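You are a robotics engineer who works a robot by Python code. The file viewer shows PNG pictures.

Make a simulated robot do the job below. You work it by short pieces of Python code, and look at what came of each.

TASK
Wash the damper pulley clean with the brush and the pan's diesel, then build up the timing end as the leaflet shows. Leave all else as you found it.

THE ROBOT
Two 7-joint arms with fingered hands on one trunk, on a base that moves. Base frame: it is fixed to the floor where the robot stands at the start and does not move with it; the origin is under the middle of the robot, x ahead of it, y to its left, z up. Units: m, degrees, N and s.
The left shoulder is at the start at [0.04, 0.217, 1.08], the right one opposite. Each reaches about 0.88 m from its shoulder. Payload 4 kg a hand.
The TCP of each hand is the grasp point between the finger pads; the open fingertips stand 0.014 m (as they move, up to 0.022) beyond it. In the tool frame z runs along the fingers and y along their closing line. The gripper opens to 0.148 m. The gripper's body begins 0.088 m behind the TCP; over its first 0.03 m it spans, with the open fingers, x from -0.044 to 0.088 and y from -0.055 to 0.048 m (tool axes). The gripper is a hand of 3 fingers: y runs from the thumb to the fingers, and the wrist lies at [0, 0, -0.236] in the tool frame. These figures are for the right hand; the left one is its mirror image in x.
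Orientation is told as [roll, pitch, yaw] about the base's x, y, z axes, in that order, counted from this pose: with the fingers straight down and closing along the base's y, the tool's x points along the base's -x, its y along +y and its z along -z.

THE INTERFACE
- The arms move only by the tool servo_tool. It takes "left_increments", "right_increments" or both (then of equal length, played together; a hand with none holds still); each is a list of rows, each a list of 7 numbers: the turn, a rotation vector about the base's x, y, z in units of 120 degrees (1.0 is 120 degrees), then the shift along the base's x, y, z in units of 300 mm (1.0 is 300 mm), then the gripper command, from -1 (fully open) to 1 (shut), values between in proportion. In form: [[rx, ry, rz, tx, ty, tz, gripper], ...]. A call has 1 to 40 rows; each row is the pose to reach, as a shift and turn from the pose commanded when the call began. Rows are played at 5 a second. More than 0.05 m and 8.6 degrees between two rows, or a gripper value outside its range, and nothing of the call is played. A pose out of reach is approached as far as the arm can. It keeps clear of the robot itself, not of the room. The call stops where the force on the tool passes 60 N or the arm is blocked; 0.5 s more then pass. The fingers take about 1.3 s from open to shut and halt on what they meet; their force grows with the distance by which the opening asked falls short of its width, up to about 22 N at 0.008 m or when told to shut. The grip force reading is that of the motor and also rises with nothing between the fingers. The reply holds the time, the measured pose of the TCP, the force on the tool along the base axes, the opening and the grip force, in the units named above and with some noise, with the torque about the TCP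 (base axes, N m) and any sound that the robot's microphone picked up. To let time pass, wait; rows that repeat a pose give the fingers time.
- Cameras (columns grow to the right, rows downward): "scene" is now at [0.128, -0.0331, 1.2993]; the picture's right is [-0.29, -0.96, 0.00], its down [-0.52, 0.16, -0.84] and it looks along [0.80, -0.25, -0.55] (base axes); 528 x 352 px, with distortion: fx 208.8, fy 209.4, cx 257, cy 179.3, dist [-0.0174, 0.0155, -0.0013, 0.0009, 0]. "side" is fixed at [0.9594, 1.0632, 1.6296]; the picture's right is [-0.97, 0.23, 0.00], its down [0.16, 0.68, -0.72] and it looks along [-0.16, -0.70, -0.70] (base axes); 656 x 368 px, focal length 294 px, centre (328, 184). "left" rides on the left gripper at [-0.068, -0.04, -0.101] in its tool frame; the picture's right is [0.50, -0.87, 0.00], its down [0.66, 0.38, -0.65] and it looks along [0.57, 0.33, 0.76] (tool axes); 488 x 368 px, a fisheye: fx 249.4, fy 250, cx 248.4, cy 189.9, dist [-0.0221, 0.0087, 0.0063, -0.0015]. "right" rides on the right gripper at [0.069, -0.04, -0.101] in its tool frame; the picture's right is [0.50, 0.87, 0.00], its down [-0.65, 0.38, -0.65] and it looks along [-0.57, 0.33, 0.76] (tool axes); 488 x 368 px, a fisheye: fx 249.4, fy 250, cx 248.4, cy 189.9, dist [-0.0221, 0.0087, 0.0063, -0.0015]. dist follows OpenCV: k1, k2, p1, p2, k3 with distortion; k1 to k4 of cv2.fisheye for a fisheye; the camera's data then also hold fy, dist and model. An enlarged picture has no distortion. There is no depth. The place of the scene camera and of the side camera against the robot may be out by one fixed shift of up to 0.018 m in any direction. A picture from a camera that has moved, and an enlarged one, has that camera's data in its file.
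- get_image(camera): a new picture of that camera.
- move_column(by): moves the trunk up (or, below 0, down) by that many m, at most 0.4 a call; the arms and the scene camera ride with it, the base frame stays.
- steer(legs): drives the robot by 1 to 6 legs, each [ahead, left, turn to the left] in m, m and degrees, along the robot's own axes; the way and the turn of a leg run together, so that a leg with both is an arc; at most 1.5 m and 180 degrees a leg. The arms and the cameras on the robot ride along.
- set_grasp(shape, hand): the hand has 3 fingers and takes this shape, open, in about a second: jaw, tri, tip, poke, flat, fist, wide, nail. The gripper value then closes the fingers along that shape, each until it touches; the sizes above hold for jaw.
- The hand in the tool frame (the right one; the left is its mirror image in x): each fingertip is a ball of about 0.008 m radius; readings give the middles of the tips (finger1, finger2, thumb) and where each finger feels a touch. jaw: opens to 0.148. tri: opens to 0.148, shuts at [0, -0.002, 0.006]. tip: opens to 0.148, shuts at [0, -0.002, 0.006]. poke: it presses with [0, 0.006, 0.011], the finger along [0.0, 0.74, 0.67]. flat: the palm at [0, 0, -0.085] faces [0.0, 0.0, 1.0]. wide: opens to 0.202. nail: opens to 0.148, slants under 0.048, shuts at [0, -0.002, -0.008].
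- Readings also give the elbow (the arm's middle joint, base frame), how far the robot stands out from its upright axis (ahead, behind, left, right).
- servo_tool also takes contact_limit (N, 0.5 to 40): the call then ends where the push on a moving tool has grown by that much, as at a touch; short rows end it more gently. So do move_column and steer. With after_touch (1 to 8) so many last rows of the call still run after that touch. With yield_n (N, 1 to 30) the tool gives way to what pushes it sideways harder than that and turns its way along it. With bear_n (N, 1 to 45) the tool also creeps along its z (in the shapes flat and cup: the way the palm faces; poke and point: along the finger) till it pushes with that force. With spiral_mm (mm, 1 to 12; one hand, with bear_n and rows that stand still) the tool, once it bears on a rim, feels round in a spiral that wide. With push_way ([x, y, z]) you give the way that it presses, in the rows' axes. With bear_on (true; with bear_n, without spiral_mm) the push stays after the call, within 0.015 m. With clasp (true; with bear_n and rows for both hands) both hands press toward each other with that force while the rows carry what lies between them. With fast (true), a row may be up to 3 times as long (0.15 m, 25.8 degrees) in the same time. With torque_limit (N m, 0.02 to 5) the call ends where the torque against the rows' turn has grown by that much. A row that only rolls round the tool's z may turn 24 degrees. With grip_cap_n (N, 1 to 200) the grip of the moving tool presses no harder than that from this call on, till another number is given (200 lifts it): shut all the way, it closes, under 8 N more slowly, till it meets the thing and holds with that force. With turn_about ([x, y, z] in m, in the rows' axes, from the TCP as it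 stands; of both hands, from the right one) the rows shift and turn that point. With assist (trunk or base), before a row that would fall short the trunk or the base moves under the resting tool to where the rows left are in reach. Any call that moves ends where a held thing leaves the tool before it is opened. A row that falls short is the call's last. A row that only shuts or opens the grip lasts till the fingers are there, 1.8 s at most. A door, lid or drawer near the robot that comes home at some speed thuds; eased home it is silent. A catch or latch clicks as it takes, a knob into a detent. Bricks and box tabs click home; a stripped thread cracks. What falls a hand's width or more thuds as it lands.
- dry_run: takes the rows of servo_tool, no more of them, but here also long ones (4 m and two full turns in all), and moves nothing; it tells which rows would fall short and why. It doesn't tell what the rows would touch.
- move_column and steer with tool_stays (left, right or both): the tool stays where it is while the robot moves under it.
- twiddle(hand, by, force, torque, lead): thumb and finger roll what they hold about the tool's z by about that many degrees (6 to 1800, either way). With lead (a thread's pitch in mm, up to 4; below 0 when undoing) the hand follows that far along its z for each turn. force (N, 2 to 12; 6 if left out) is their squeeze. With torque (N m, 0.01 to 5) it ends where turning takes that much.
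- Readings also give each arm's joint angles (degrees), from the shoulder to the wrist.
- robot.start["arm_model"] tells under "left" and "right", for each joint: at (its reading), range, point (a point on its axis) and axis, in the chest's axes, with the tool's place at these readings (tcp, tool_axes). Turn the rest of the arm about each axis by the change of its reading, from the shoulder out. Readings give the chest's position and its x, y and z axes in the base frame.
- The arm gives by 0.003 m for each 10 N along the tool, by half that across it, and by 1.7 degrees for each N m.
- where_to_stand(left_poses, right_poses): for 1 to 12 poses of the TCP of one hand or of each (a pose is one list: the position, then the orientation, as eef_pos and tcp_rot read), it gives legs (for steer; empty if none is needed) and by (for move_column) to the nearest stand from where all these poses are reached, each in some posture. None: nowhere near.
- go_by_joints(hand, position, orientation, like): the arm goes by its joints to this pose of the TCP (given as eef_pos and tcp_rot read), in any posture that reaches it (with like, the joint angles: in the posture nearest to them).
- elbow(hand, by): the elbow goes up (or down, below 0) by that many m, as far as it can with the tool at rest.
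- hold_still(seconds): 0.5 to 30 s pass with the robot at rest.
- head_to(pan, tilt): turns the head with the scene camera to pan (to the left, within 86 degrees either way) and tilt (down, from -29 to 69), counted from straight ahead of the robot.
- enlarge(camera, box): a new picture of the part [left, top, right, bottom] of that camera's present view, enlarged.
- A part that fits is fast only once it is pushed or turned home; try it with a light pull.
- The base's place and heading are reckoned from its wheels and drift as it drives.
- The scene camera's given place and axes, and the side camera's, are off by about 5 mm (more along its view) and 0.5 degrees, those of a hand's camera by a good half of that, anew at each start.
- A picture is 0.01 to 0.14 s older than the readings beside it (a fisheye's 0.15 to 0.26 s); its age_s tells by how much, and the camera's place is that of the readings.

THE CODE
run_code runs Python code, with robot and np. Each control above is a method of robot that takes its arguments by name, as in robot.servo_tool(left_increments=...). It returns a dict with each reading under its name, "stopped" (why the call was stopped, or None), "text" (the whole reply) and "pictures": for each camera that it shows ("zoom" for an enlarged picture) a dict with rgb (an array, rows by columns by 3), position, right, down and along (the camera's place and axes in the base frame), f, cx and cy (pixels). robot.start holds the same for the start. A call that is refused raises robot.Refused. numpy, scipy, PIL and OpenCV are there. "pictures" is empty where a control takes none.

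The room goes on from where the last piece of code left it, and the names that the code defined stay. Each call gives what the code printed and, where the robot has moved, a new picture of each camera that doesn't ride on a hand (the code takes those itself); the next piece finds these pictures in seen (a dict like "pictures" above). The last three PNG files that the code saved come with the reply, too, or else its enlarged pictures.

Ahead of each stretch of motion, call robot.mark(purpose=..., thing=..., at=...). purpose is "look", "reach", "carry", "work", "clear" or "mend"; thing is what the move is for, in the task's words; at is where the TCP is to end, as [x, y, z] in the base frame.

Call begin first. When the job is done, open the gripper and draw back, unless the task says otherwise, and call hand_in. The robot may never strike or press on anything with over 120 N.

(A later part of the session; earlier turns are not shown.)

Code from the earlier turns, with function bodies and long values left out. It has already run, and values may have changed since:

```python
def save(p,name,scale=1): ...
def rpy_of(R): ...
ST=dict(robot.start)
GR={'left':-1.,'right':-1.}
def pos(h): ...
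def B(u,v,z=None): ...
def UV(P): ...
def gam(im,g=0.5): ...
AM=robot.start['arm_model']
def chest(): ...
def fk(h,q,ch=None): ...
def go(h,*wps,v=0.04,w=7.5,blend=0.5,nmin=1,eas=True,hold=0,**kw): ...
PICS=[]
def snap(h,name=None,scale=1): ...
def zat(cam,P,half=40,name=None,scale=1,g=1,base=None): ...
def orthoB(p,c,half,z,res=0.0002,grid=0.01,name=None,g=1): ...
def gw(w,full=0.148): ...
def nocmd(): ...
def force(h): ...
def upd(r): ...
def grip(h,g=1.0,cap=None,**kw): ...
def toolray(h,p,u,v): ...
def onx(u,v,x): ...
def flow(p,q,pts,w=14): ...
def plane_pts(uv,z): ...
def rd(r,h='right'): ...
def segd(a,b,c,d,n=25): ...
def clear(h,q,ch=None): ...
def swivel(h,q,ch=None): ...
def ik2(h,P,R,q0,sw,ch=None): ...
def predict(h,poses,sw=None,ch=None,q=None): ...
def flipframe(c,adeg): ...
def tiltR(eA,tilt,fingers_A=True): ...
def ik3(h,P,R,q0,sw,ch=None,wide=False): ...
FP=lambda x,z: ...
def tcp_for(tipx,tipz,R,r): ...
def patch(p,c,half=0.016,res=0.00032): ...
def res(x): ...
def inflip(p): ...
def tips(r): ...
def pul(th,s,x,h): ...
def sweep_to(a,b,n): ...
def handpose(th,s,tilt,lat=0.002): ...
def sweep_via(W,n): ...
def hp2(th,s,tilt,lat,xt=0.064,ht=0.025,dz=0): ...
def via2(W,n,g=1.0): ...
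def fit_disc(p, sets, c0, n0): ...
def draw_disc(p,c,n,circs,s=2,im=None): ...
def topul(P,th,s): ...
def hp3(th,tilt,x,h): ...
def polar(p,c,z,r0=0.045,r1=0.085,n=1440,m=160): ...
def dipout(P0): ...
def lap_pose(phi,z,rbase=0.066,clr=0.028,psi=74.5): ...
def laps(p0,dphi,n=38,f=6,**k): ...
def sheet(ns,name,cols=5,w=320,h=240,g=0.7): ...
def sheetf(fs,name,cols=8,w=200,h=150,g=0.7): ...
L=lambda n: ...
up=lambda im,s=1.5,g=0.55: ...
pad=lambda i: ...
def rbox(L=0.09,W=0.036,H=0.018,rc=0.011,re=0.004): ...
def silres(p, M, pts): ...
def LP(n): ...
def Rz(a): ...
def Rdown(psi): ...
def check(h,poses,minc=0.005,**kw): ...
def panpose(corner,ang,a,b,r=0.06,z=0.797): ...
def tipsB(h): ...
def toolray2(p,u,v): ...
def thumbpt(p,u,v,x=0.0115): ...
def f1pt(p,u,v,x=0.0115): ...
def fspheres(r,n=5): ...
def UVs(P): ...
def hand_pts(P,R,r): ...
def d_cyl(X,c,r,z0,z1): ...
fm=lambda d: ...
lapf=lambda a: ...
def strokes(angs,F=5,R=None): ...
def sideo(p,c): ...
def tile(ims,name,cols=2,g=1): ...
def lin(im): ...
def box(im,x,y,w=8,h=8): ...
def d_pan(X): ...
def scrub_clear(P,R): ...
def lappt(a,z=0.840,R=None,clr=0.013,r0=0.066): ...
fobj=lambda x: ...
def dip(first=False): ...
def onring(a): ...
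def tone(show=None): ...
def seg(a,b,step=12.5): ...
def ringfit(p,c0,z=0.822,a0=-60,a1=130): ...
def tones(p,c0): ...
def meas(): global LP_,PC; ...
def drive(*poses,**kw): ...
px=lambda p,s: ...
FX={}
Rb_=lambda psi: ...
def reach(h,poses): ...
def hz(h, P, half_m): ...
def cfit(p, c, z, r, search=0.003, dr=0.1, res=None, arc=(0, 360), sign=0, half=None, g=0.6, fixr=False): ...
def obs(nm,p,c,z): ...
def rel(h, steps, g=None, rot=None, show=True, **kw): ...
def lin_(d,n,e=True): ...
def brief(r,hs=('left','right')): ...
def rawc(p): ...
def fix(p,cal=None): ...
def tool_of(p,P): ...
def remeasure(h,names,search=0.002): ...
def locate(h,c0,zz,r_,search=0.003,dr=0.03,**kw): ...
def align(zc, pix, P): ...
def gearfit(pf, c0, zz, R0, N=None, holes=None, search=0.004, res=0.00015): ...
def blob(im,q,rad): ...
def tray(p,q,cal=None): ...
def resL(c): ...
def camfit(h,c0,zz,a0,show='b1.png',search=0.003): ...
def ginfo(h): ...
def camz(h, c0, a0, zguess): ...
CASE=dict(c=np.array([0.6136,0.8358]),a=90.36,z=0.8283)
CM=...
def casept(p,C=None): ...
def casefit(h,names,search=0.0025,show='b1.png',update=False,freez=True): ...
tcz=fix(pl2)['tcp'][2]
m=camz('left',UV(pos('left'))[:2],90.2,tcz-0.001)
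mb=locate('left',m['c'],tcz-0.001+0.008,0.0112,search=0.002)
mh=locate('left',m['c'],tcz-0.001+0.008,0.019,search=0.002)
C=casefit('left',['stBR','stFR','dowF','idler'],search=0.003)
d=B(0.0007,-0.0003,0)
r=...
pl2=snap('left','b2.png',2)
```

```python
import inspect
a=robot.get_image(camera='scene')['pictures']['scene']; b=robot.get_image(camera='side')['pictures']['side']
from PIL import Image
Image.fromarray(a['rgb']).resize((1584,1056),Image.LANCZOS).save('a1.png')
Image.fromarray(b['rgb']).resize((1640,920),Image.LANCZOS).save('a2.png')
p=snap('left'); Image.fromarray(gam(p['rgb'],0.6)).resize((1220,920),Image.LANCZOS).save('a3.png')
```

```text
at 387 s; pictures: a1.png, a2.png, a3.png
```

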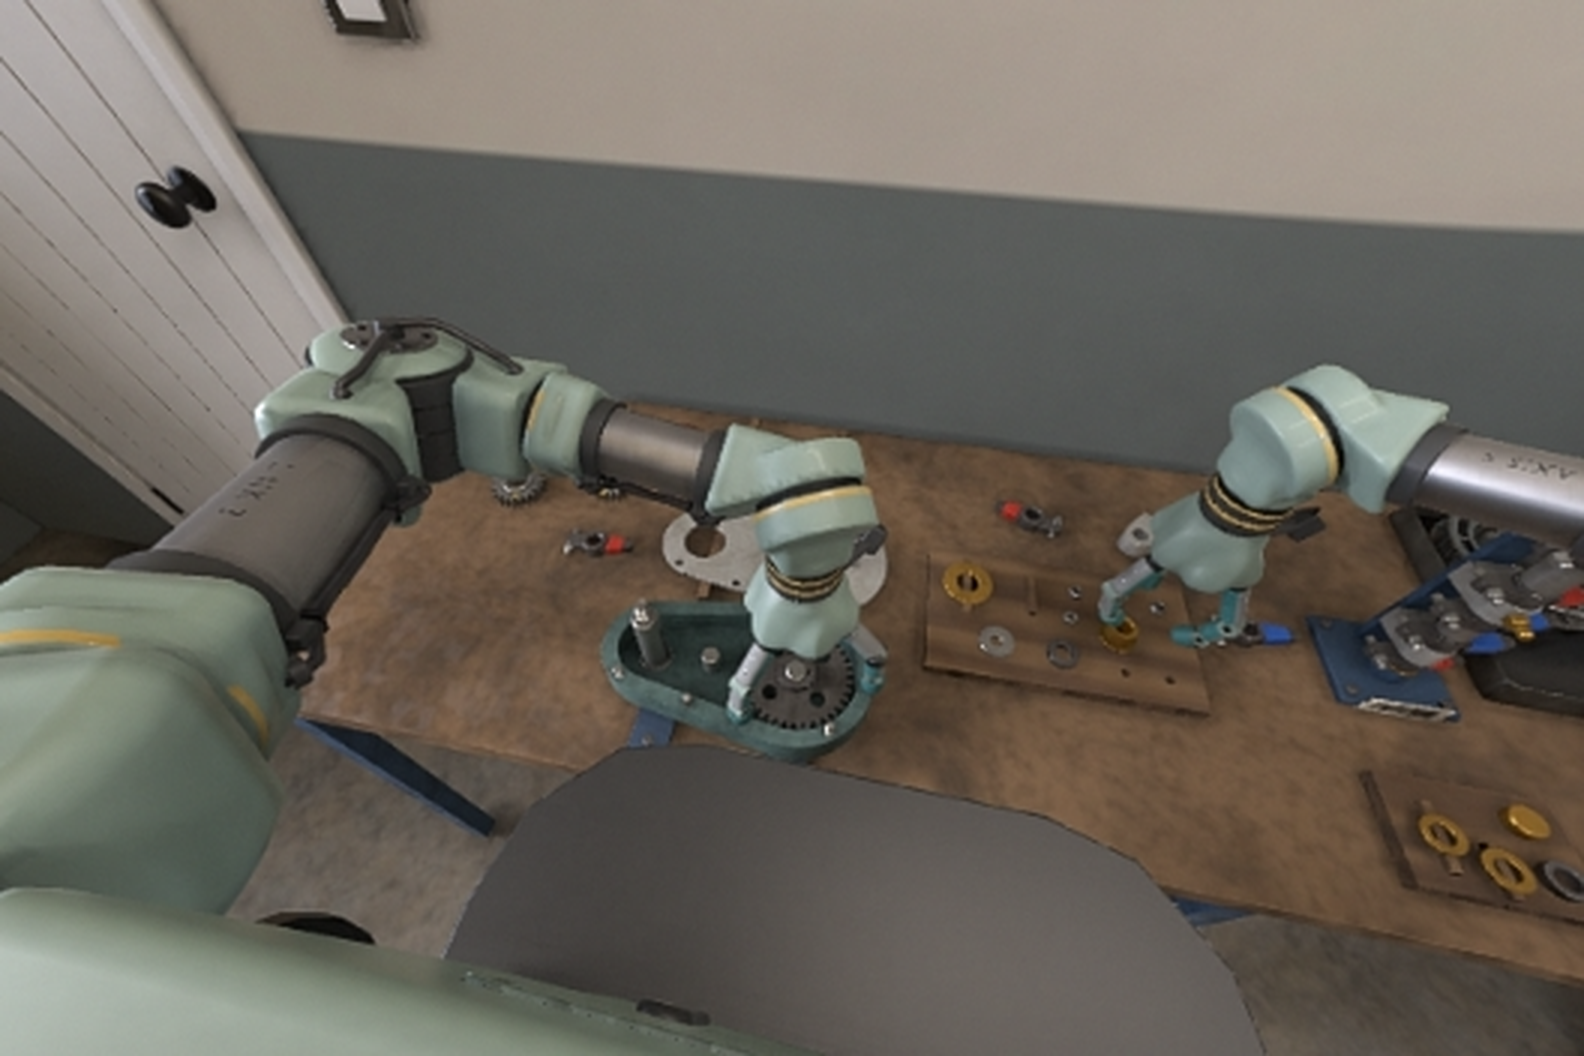

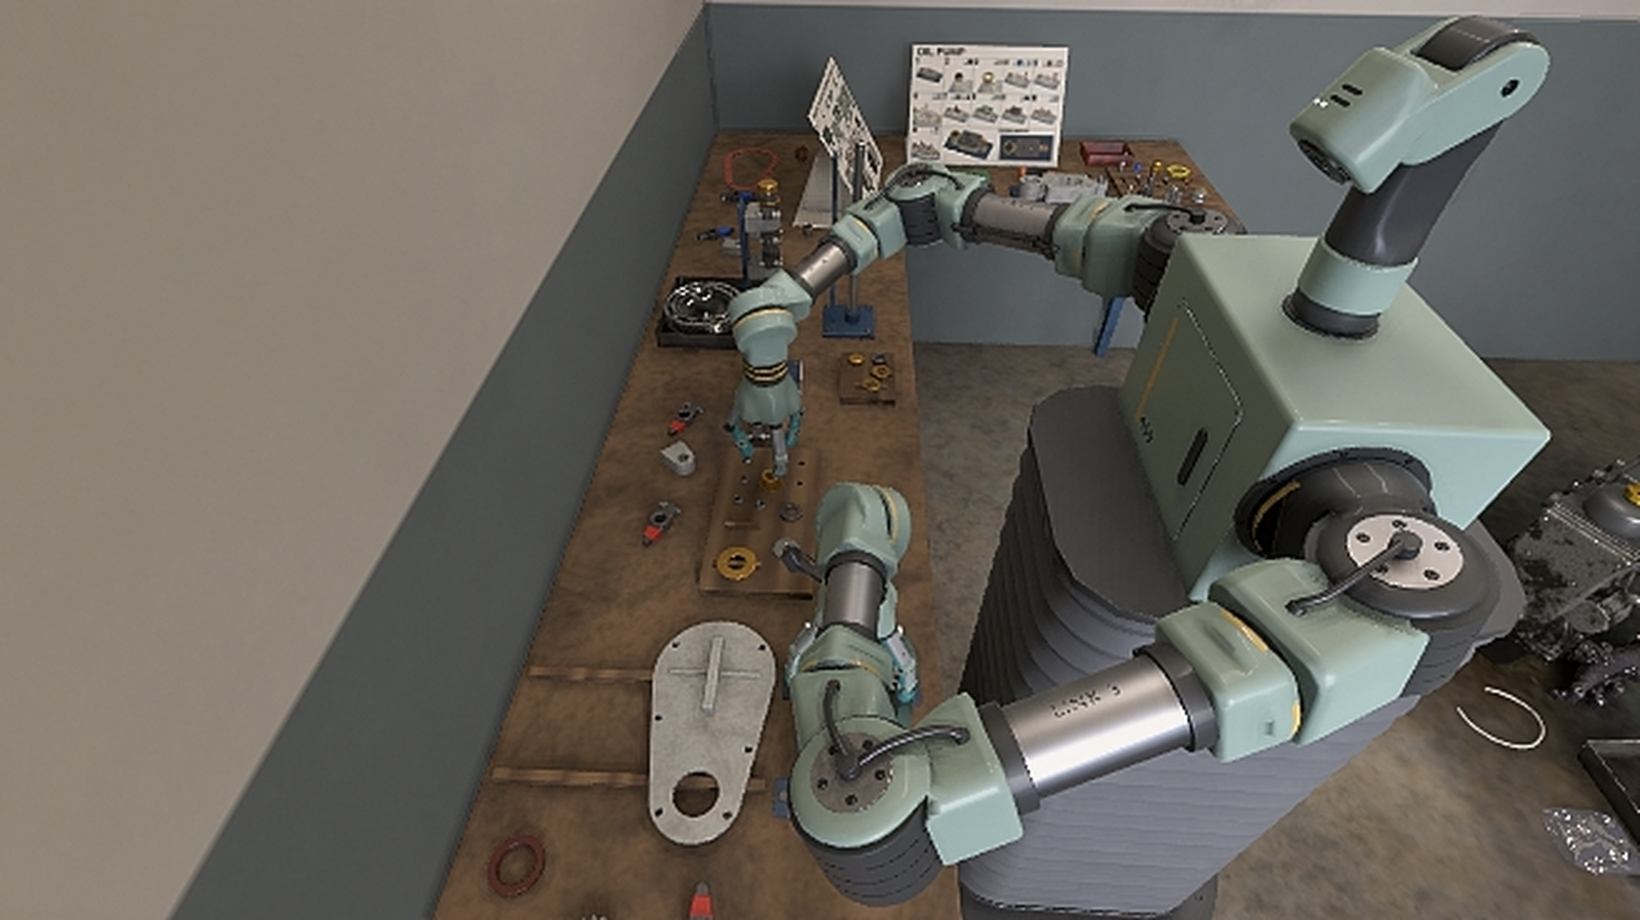

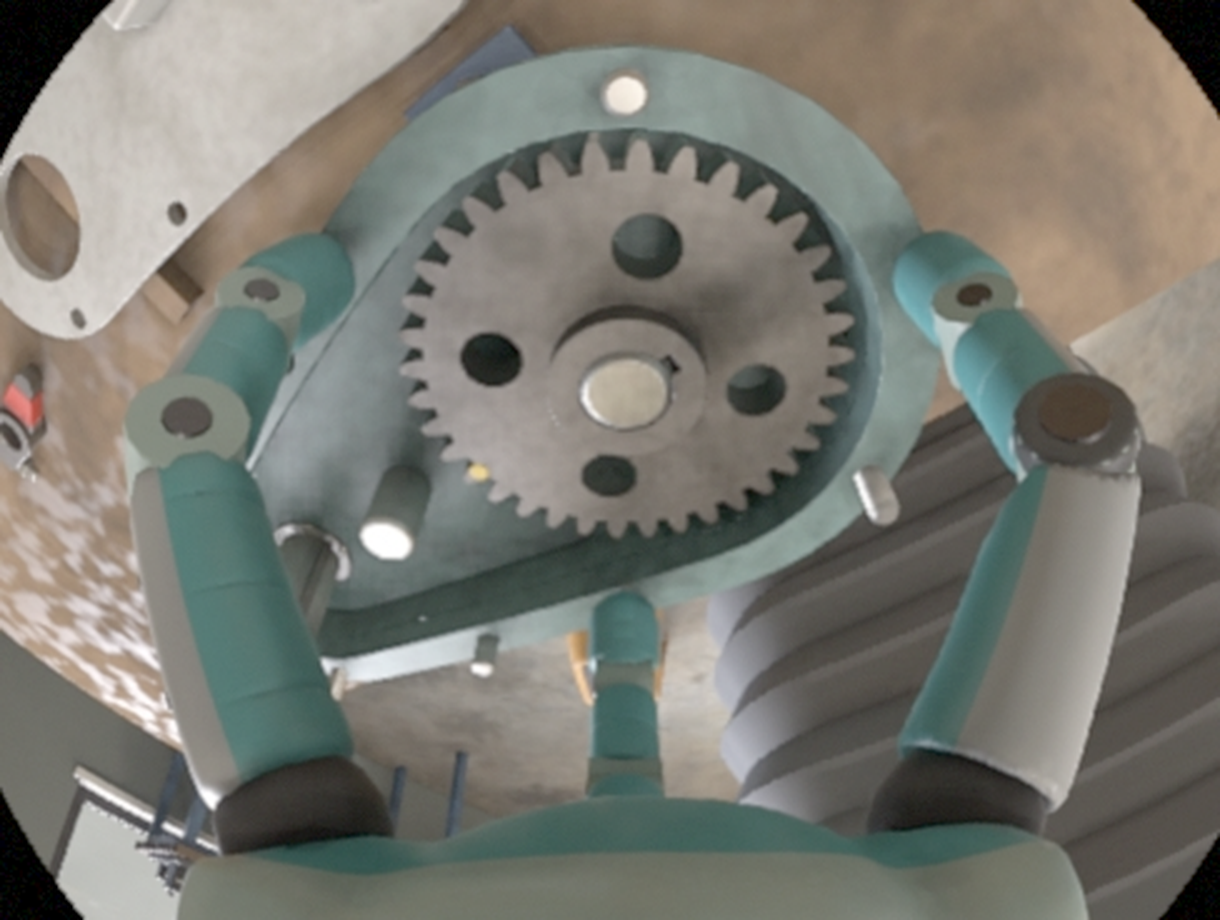

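```python
m=camz('left',CASE['c'],90.0,0.815)
z=hz('left',B(*CASE['c'],0.823),0.02); save(gam(z['rgb'],0.6),'a1.png')
zs=zat('scene',B(*CASE['c'],0.823)+np.array([0,0,0.0145]),(40,27),'a2.png',g=0.7)
```

```text
centre [0.6126 0.8375] dot angle 92.31 radii [0.0335 0.0335 0.0335 0.0335] from tcp [-0.0024  0.001  -0.0284] yaw_b -4.86
  face z 0.8163  below tcp 0.0271
at 387 s; pictures: a1.png, a2.png
```

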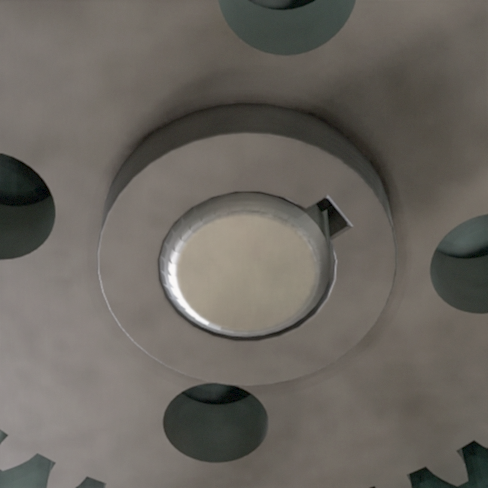

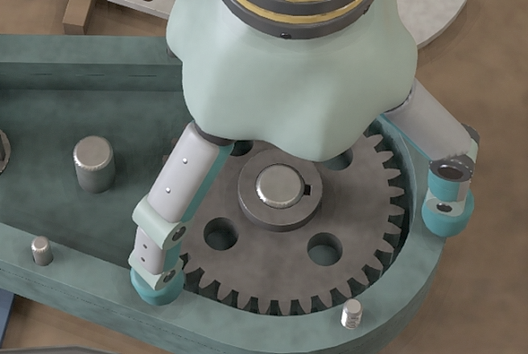

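```python
print(force('left'),ST['left_gripper_width'],ST['trunk travel left (down, up)'],ST['stands out'],ST['chest position'])
robot.mark(purpose='work',thing='cam gear',at=list(B(0.614,0.8365,0.830)))
g0=GR['left']; g1=gw(0.076)
r=rel('left',[[0,0,0.004],[0,0,0.006],[0,0,0.006],[0,0,0.004],[0,0,0.0],[0,0,-0.004]],g=[g0,g0+(g1-g0)*0.4,g0+(g1-g0)*0.8,g1,g1,g1])
r=rel('left',lin_([0,0,-0.016],6,False),contact_limit=18)
print(r.get('heard'))
```

```text
[ 0.6  0.1 -0.1] 0.1231 [-0.383, 0.123] [0.596, 0.276, 0.395, 0.529] [0.4327, 0.6913, 1.2147]
t=389.4 stop=None
 left uvz=[0.6144 0.8359 0.8381] rot=[0.2, 0.2, -20.4] F=[0.8, -0.7, -0.7] T=[0.0, -0.02, 0.01] w=0.076 gf=0.0 el=[0.61 1.11 1.12]
t=391.5 stop=stopped in row 6 (left hand): the force on the tool changed by as much as w
 left uvz=[0.6162 0.8352 0.8317] rot=[0.4, 0.1, -20.2] F=[-0.4, 0.6, 3.1] T=[0.07, -0.06, 0.03] w=0.0762 gf=0.0 el=[0.6  1.11 1.11]
   touch=[[-0.0415, 0.0207, 0.0153], [0.0424, 0.023, 0.0153], None]
None
at 391 s; pictures: scene, side
```

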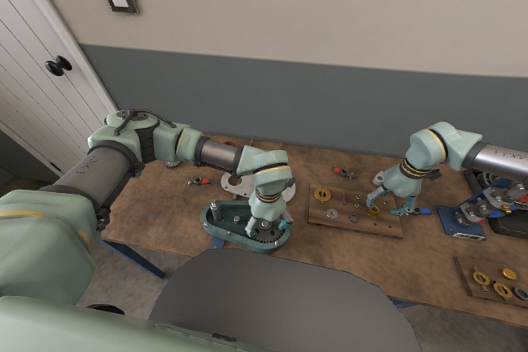

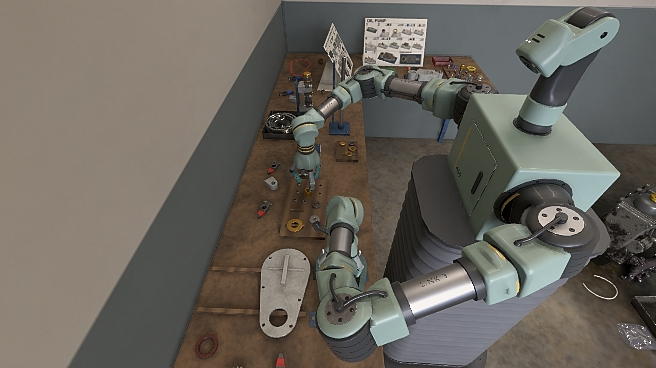

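```python
z=zat('scene',B(0.85,1.18,0.79),(45,30),'a1.png',g=0.7,scale=2)
for nm,P in (('crank',B(0.863,1.13,0.777)),('idler',B(0.833,1.252,0.777))):
    for psi in (-60,-30,0,30,60):
        reach('left',[(nm+' %d'%psi,P,Rb_(psi))])
print(ST['chest position'], UV(fk('left',np.array(ST['left_joint angles']))[2][1]))
print([ (i,p.get('hand'),UV(p['tcp']).round(2)) for i,p in enumerate(PICS) if 'tcp' in p and p.get('hand')=='left'][-40:])
```

```text
crank -60 [  70.   24.  -84.   27. -121.   86. -172.] err 0.000 wrist d 0.640 el [0.6  1.12 1.1 ]
crank -30 [  70.   24.  -84.   27. -121.   86. -142.] err 0.000 wrist d 0.640 el [0.6  1.12 1.1 ]
crank 0 [  70.   24.  -84.   27. -121.   86. -111.] err 0.000 wrist d 0.640 el [0.6  1.12 1.1 ]
crank 30 [  70.   24.  -84.   27. -121.   86.  -81.] err 0.000 wrist d 0.640 el [0.6  1.12 1.1 ]
crank 60 [  70.   24.  -84.   27. -121.   86.  -51.] err 0.000 wrist d 0.640 el [0.6  1.12 1.1 ]
idler -60 [  75.   38. -106.   36.  -98.   74. -172.] err 0.015 wrist d 0.631 el [0.56 1.2  1.13]
idler -30 [  68.   28.  -69.   11. -129.   87. -163.] err 0.002 wrist d 0.646 el [0.59 1.14 1.1 ]
idler 0 [  68.   28.  -69.   11. -130.   87. -133.] err 0.002 wrist d 0.646 el [0.59 1.14 1.1 ]
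idler 30 [  68.   28.  -69.   11. -130.   87. -103.] err 0.002 wrist d 0.646 el [0.59 1.14 1.1 ]
idler 60 [  68.   28.  -69.   11. -130.   87.  -73.] err 0.002 wrist d 0.646 el [0.59 1.14 1.1 ]
[0.4325, 0.6913, 1.2146] [0.2704 0.9991 1.2153]
[(12, 'left', array([0.37, 0.31, 1.14])), (52, 'left', array([0.54, 1.  , 1.14])), (54, 'left', array([0.61, 1.21, 0.9 ])), (59, 'left', array([0.62, 1.21, 0.81])), (60, 'left', array([0.61, 1.21, 0.81])), (61, 'left', array([0.61, 1.22, 0.78])), (62, 'left', array([0.61, 0.83, 0.87])), (63, 'left', array([0.61, 0.84, 0.85])), (64, 'left', array([0.62, 0.84, 0.84])), (65, 'left', array([0.62, 0.84, 0.84]))]
at 391 s; pictures: a1.png
```

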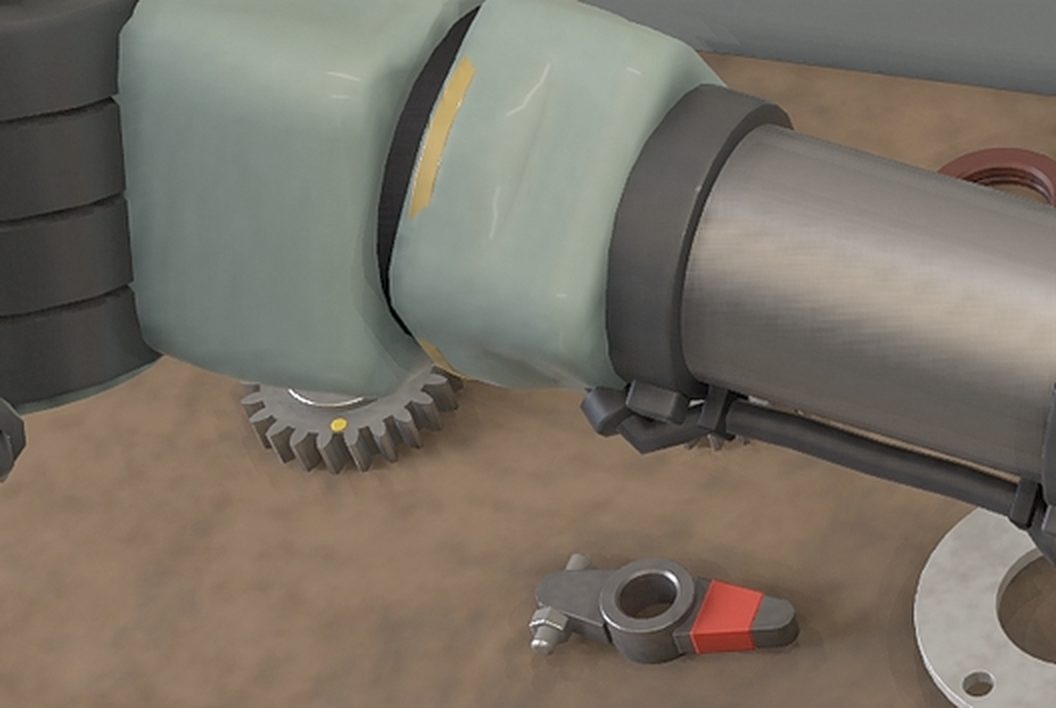

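```python
print(AM['left']['range'])
ims=[]
for i in (52,54,59):
    ims.append(orthoB(fix(PICS[i]),(0.85,1.19),(0.07,0.12),0.774,res=0.0004,grid=0.05,g=0.6))
tile(ims,'a1.png',3)
st=ST['robot x, y, heading']
for dz in (0,-0.05,-0.09):
    ch=list(chest()); ch[0]=np.array(ch[0])+[0,0,dz]; print('dz',dz)
    predict('left',[(B(0.62,0.84,0.94),Rb_(0)),(B(0.615,0.98,0.95),Rb_(0)),(B(0.863,1.13,0.86),Rb_(0)),(B(0.863,1.13,0.777),Rb_(0)),(B(0.833,1.252,0.777),Rb_(0))],ch=ch)
```

```text
[[-66.0, 170.0], [-23.0, 147.0], [-147.0, 147.0], [2.0, 144.0], [-164.0, 164.0], [-164.0, 164.0], [-172.0, 172.0]]
dz 0
[0.62 0.84 0.94] q [  85.   25.  -92.  119. -130.  108.  -29.] err 0.000 sw -1 el [0.62 1.12 1.18] (np.float64(0.214), 'hand-bench')
[0.615 0.98  0.95 ] q [  84.   48.  -89.  128. -130.  109.  -45.] err 0.000 sw -1 el [0.54 1.25 1.19] (np.float64(0.224), 'hand-bench')
[0.863 1.13  0.86 ] q [  77.   32.  -86.   45. -125.   96. -106.] err 0.000 sw -1 el [0.59 1.16 1.15] (np.float64(0.08), 'cam-wall')
[0.863 1.13  0.777] q [  70.   24.  -84.   27. -121.   86. -111.] err 0.000 sw -1 el [0.6  1.12 1.1 ] (np.float64(0.051), 'hand-bench')
[0.833 1.252 0.777] q [  68.   28.  -69.   11. -130.   87. -133.] err 0.002 sw -1 el [0.59 1.14 1.1 ] (np.float64(0.052), 'hand-bench')
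dz -0.05
[0.62 0.84 0.94] q [  90.   25.  -88.  119. -125.  111.  -31.] err 0.000 sw -1 el [0.62 1.12 1.17] (np.float64(0.214), 'hand-bench')
[0.615 0.98  0.95 ] q [  92.   48.  -88.  128. -123.  112.  -46.] err 0.000 sw -1 el [0.54 1.25 1.18] (np.float64(0.224), 'hand-bench')
[0.863 1.13  0.86 ] q [  82.   34.  -87.   49. -126.  102. -106.] err 0.000 sw -1 el [0.59 1.18 1.12] (np.float64(0.08), 'cam-wall')
[0.863 1.13  0.777] q [  74.   30.  -85.   40. -124.   92. -107.] err 0.000 sw -1 el [0.59 1.15 1.08] (np.float64(0.051), 'hand-bench')
[0.833 1.252 0.777] q [  73.   38.  -82.   32. -123.   92. -123.] err 0.000 sw -1 el [0.57 1.2  1.08] (np.float64(0.051), 'hand-bench')
dz -0.09
[0.62 0.84 0.94] q [  95.   25.  -86.  119. -121.  114.  -33.] err 0.000 sw -1 el [0.62 1.12 1.16] (np.float64(0.214), 'hand-bench')
[0.615 0.98  0.95 ] q [  98.   48.  -88.  127. -118.  114.  -48.] err 0.000 sw -1 el [0.54 1.25 1.17] (np.float64(0.224), 'hand-bench')
[0.863 1.13  0.86 ] q [  86.   35.  -88.   51. -126.  107. -107.] err 0.000 sw -1 el [0.59 1.18 1.11] (np.float64(0.08), 'cam-wall')
[0.863 1.13  0.777] q [  78.   33.  -86.   46. -125.   97. -106.] err 0.000 sw -1 el [0.59 1.17 1.06] (np.float64(0.051), 'hand-bench')
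[0.833 1.252 0.777] q [  76.   41.  -83.   39. -124.   97. -121.] err 0.000 sw -1 el [0.56 1.21 1.06] (np.float64(0.051), 'hand-bench')
at 391 s; pictures: a1.png
```

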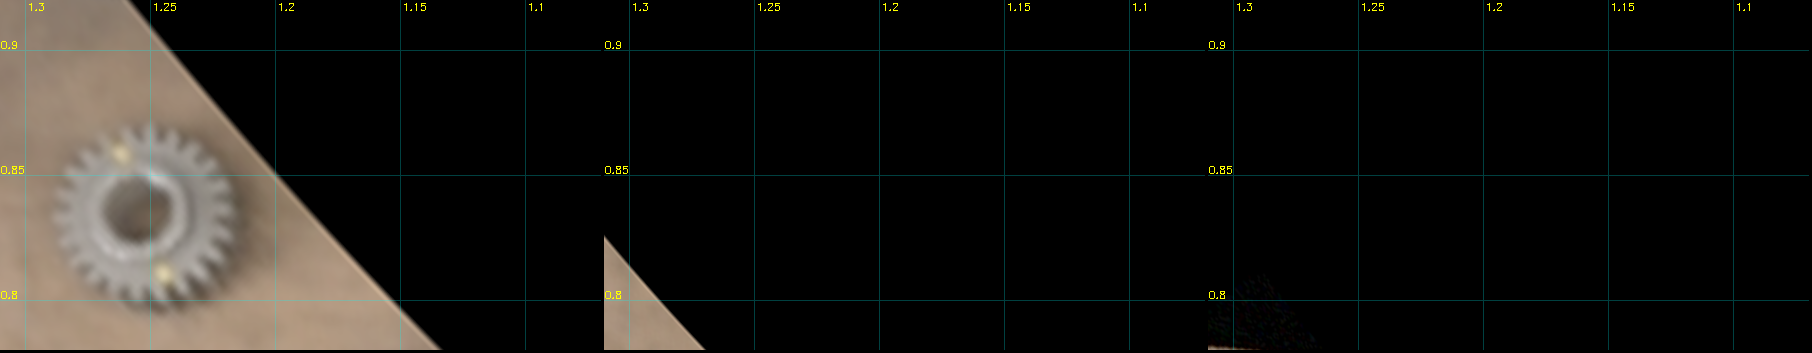

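```python
robot.mark(purpose='reach',thing='crank gear',at=list(B(0.863,1.13,0.777)))
r=go('left',(B(0.616,0.836,0.89),Rb_(-5),gw(0.076)),(B(0.70,0.87,0.93),Rb_(0),gw(0.076)),(B(0.80,1.0,0.92),Rb_(10),gw(0.076)))
r=upd(robot.move_column(by=-0.07,tool_stays='both')); nocmd(); brief(r)
z=zat('scene',B(0.85,1.15,0.79),(45,30),'a1.png',g=0.7,scale=2)
p=snap('left'); save(gam(p['rgb'],0.6),'a2.png',2)
```

```text
t=394.7 stop=None
 left uvz=[0.7973 0.9997 0.9186] rot=[-0.1, -0.2, -5.9] F=[0.7, -0.2, 0.5] T=[0.0, -0.01, -0.02] w=0.0762 gf=0.0 el=[0.58 1.18 1.19]
t=396.4 stop=None
 left uvz=[0.7971 0.9997 0.9208] rot=[-0.2, -0.3, -5.8] F=[-0.4, 0.2, -0.6] T=[-0.02, -0.01, 0.01] w=0.0762 gf=0.0 el=[0.59 1.19 1.16]
 right uvz=[0.743  0.491  0.8434] rot=[0.3, 0.3, 65.0] F=[1.1, -0.4, 0.2] T=[0.0, -0.02, 0.01] w=0.0553 gf=0.0 el=[0.53 0.32 1.14]
at 396 s; pictures: scene, side, a1.png, a2.png
```

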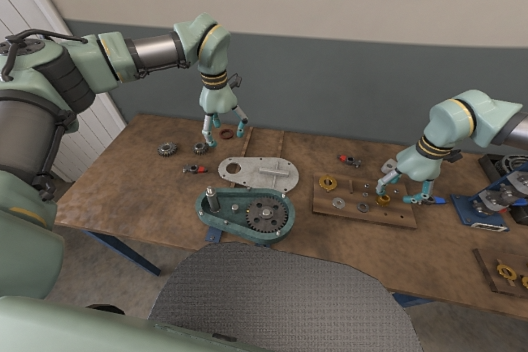

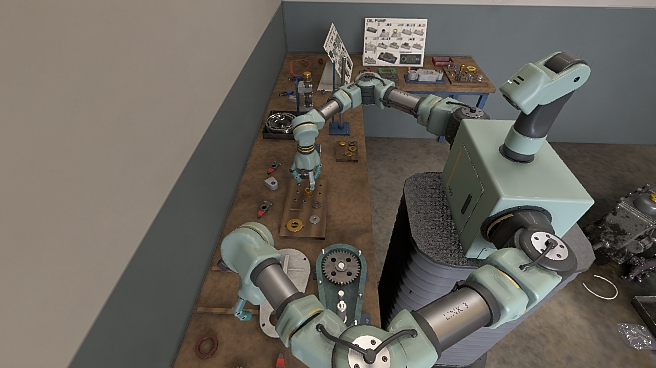

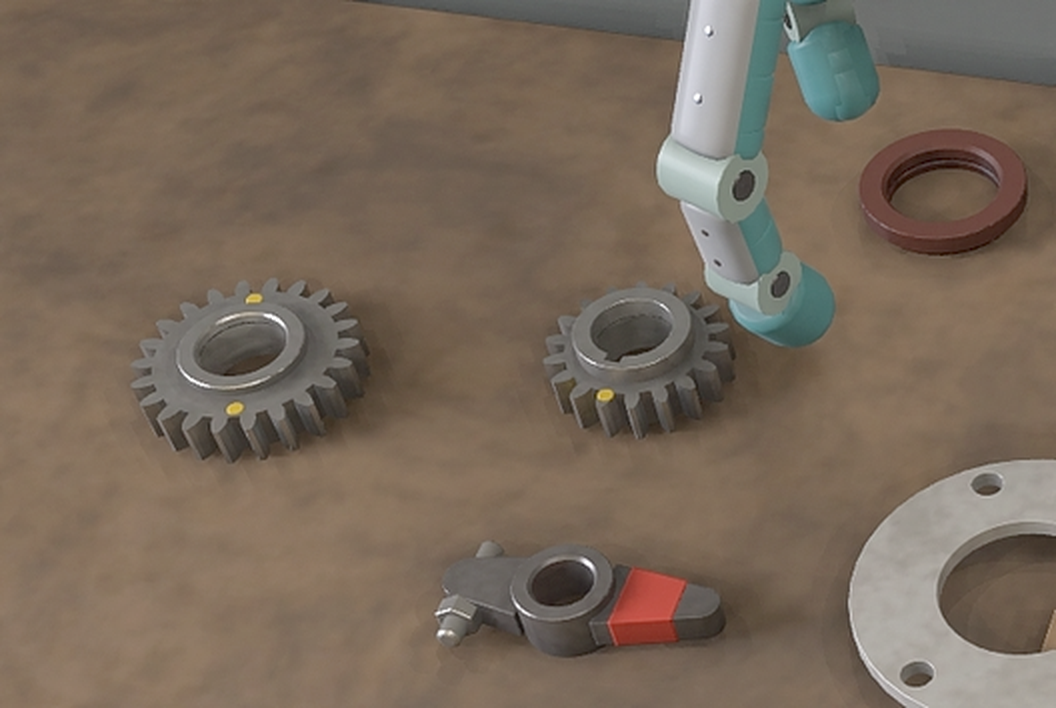

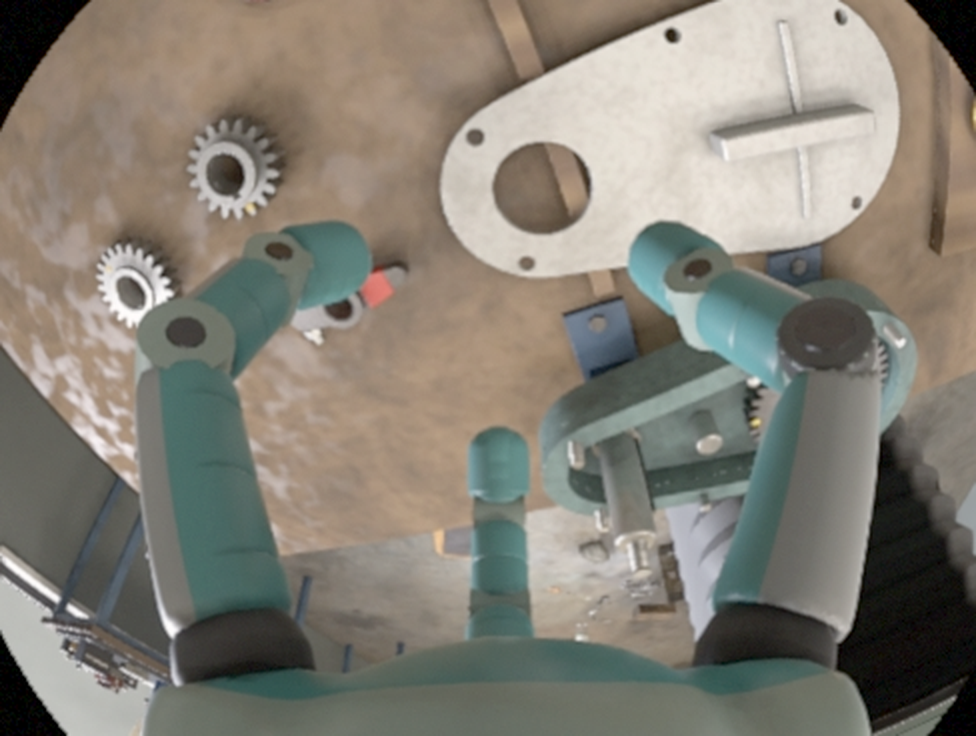

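```python
zc=hz('left',B(0.863,1.13,0.774),0.04); zi=hz('left',B(0.835,1.252,0.774),0.04)
o1=orthoB(fix(zc),(0.863,1.13),0.045,0.7735,res=0.00012,grid=0.02,g=0.8)
o2=orthoB(fix(zi),(0.835,1.252),0.045,0.7735,res=0.00012,grid=0.02,g=0.8)
tile([o1,o2],'a1.png',2)
zcov=hz('left',B(0.795,0.88,0.78),0.15); ZCOV=zcov
save(orthoB(fix(zcov),(0.795,0.88),(0.1,0.16),0.779,res=0.00025,grid=0.02,g=1),'a2.png')
```

```text
at 396 s; pictures: a1.png, a2.png
```

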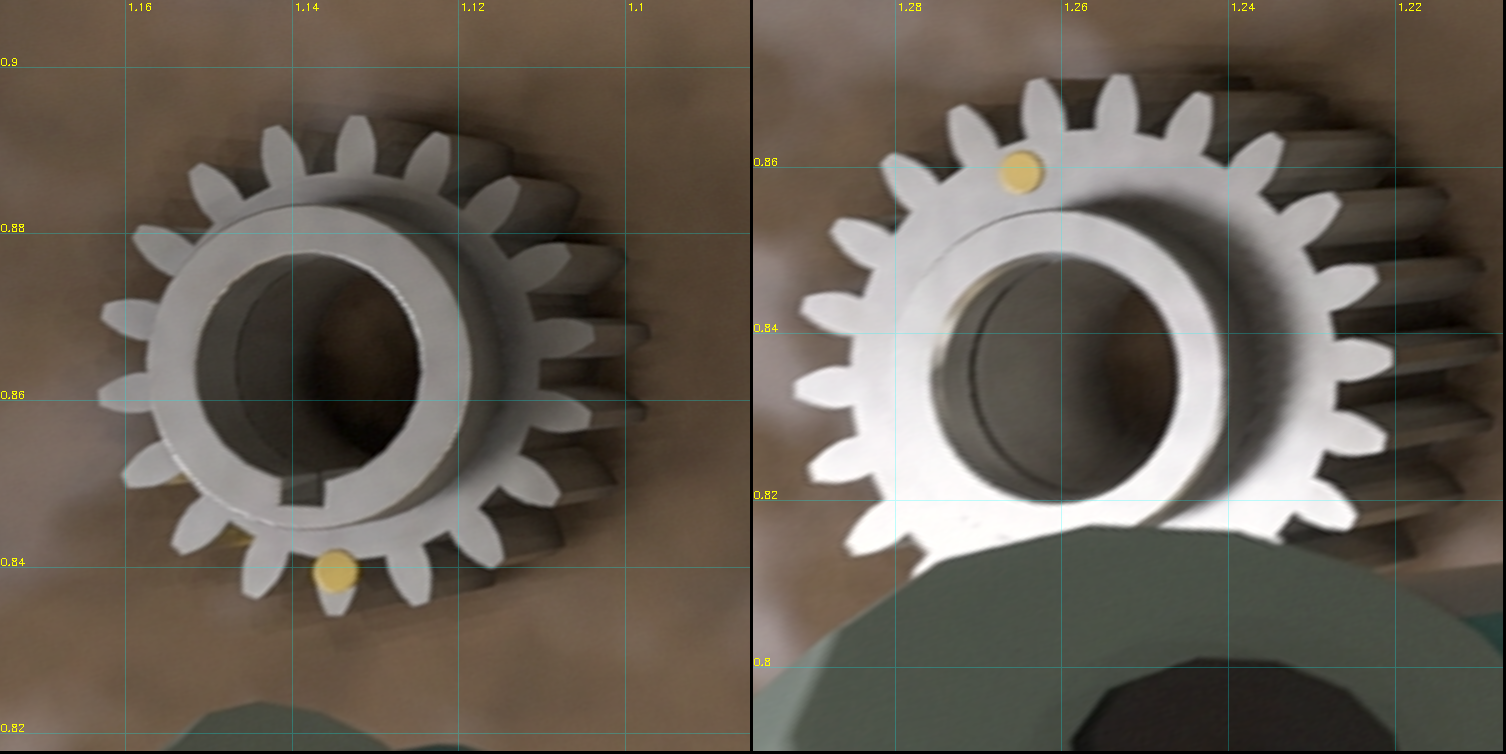

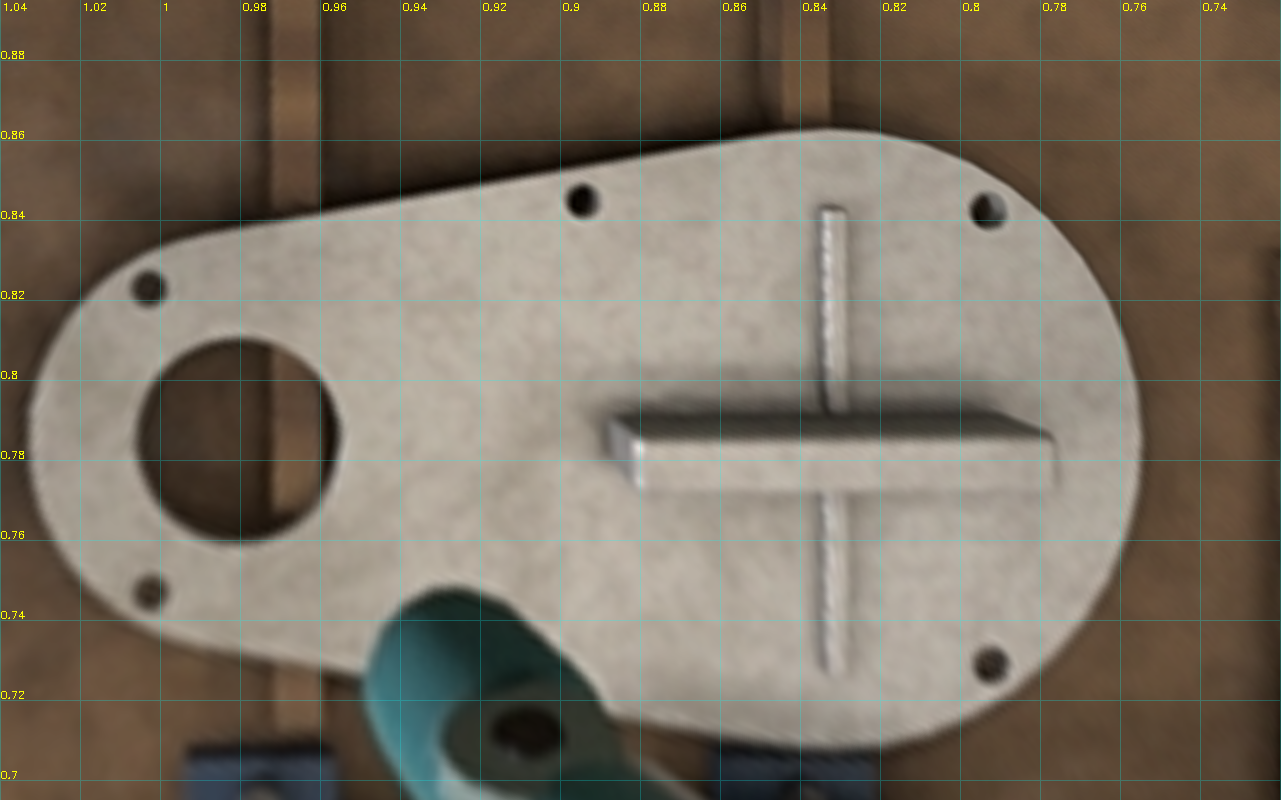

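```python
robot.mark(purpose='reach',thing='crank gear',at=list(B(0.864,1.1335,0.777)))
r=go('left',(B(0.85,1.11,0.87),Rb_(-15),gw(0.076)),(B(0.864,1.1335,0.805),Rb_(-23),gw(0.076)),hold=3)
def teeth(h,c0,zz,Rp,N,half=0.045,arcs=None):
    z=hz(h,B(*c0,zz),half); zf=fix(z); res=0.00012
    im=orthoB(zf,c0,half,zz,res=res,grid=None,g=0.8); return z,zf,im
z,zf,im=teeth('left',(0.864,1.1335),0.7735,0.027,18)
m=locate('left',(0.864,1.1335),0.7815,0.0132,search=0.004,dr=0.04)
tile([orthoB(zf,(0.864,1.1335),0.045,0.7735,res=0.00012,grid=0.01,g=0.8),m['ov']],'a1.png',2)
```

```text
t=398.5 stop=None
 left uvz=[0.8658 1.1335 0.8041] rot=[0.1, 0.1, -38.4] F=[0.25, -0.19, -0.14] T=[-0.02, 0.03, 0.06] w=0.0762 gf=0.0 el=[0.59 1.17 1.11]
at [0.8645 1.1321] r 0.0132 from tcp uvz [-0.0014 -0.0017 -0.0239] tool [ 0.0006 -0.0022  0.0239]
at 399 s; pictures: scene, side, a1.png
```

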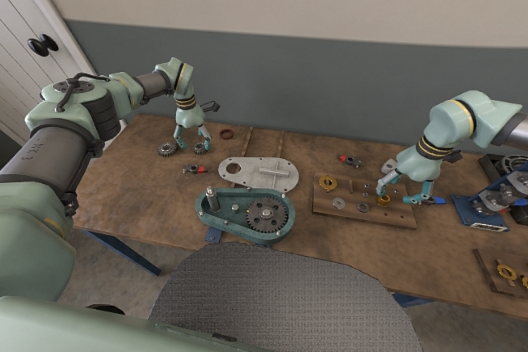

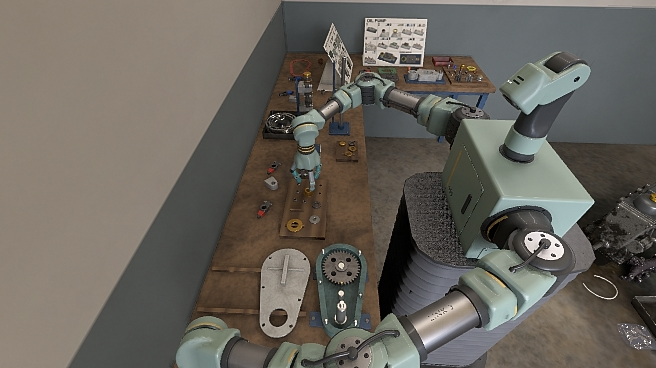

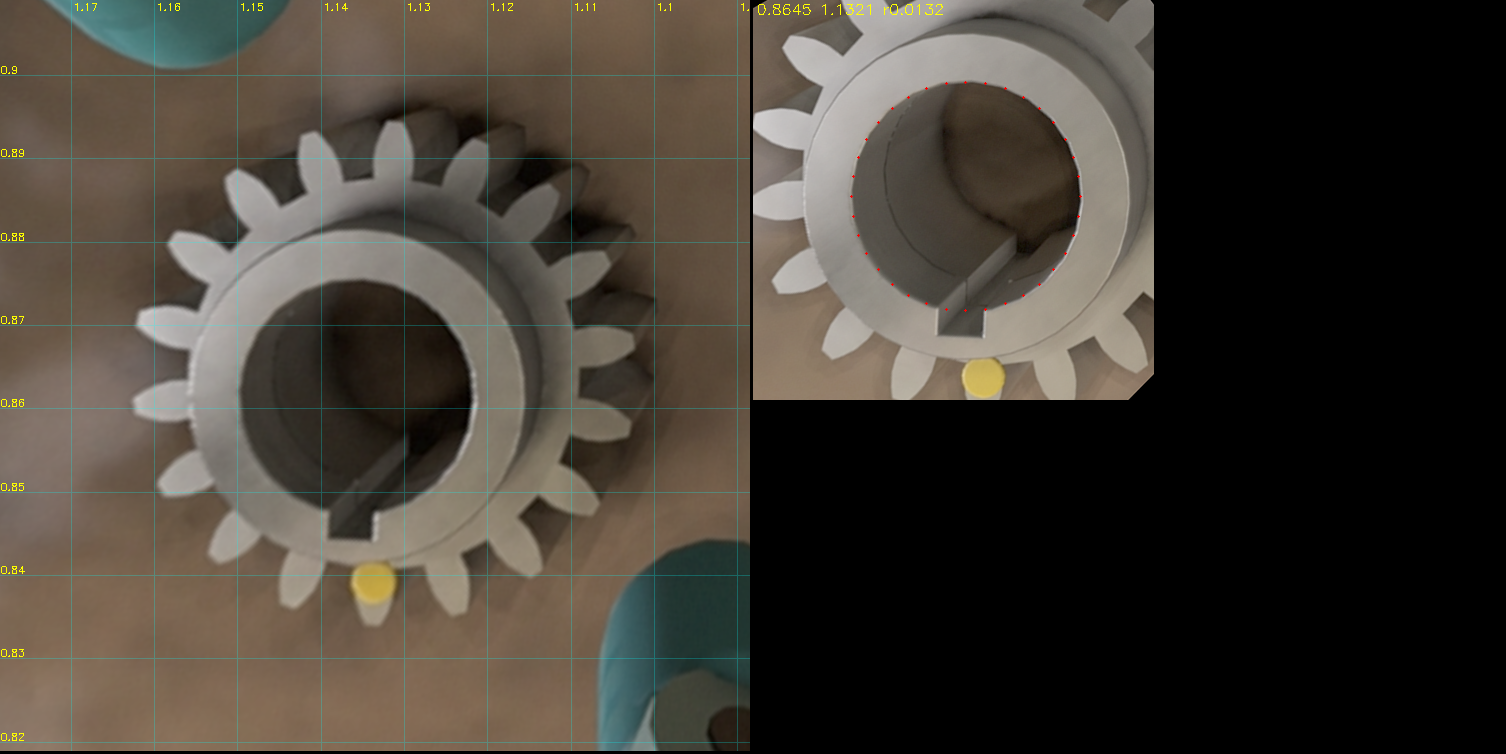

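```python
R=m['zf']['Rt']; d=R@np.array([0.0003,-0.0012,0]); d[2]=0
r=rel('left',lin_(d+[0,0,-0.022],4),g=gw(0.070),rot=lin_([0,0,0.5],4))
r=rel('left',lin_([0,0,-0.008],4,False),contact_limit=2.5)
r=grip('left',1.0,cap=200); ginfo('left')
```

```text
t=399.7 stop=None
 left uvz=[0.8647 1.1327 0.7813] rot=[0.1, 0.1, -37.9] F=[0.0, -0.7, 0.9] T=[-0.02, 0.0, -0.04] w=0.0692 gf=0.1 el=[0.59 1.17 1.09]
t=401.4 stop=stopped in row 4 (left hand): the force on the tool changed by as much as w
 left uvz=[0.866  1.1321 0.7763] rot=[0.1, 0.0, -37.9] F=[-0.1, 0.3, 0.4] T=[0.01, 0.02, -0.03] w=0.0694 gf=0.0 el=[0.59 1.16 1.09]
t=403.1 stop=None
 left uvz=[0.8656 1.1322 0.7744] rot=[0.0, 0.0, -37.9] F=[0.1, -0.14, 0.1] T=[-0.01, 0.01, 0.02] w=0.0511 gf=22.5 el=[0.59 1.17 1.09]
   touch=[[-0.0242, 0.015, 0.0049], [0.026, 0.0148, 0.0057], [0.0, -0.0292, 0.005]]
  tips [[-0.0286, 0.0168, 0.0046], [0.0281, 0.0172, 0.0056], [0.0001, -0.0321, 0.0048]]
at 403 s; pictures: scene, side
```

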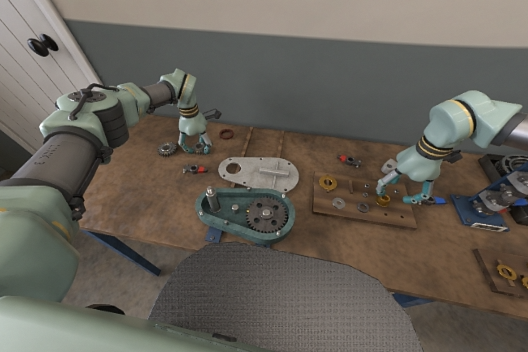

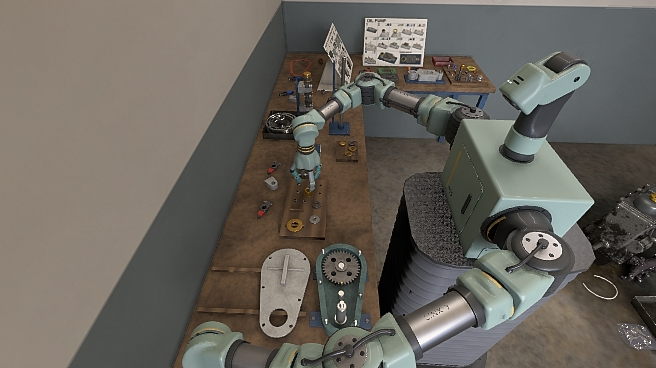

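```python
Pc=casept((0.144,0,0)); print(UV(Pc))
robot.mark(purpose='carry',thing='crank gear',at=list(B(*UV(Pc)[:2],0.843)))
r=go('left',(B(0.865,1.132,0.83),Rb_(-22),1),(B(0.76,1.07,0.935),Rb_(20),1),(B(*UV(Pc)[:2],0.932),Rb_(70),1),hold=4)
p=snap('left'); pf=fix(p); zt=pf['tcp'][2]
z=hz('left',pf['tcp']+[0,0,-0.005],0.04); zf=fix(z)
save(gam(z['rgb'],0.7),'a2.png',2)
save(orthoB(zf,UV(zf['tcp'])[:2],0.04,zt-0.0145+0.012,res=0.0001,grid=0.01,g=0.8),'a1.png')
print(UV(zf['tcp']),rpy_of(zf['Rt']))
zs=zat('scene',B(*UV(Pc)[:2],0.9)+np.array([0,0,0.0145]),(40,27),'a3.png',g=0.7,scale=2)
```

```text
[0.6149 0.9802 0.8284]
t=407.9 stop=None
 left uvz=[0.6137 0.979  0.934 ] rot=[0.0, 0.0, 54.3] F=[-0.11, 0.03, -2.03] T=[0.02, 0.03, -0.01] w=0.0511 gf=22.1 el=[0.54 1.25 1.14]
   touch=[[-0.0247, 0.0146, 0.0043], [0.0251, 0.0142, 0.0051], [-0.0006, -0.0292, 0.0055]]
[0.6124 0.9803 0.9371] [-0.0101 -0.0004 54.2621]
at 408 s; pictures: scene, side, a2.png, a1.png, a3.png
```

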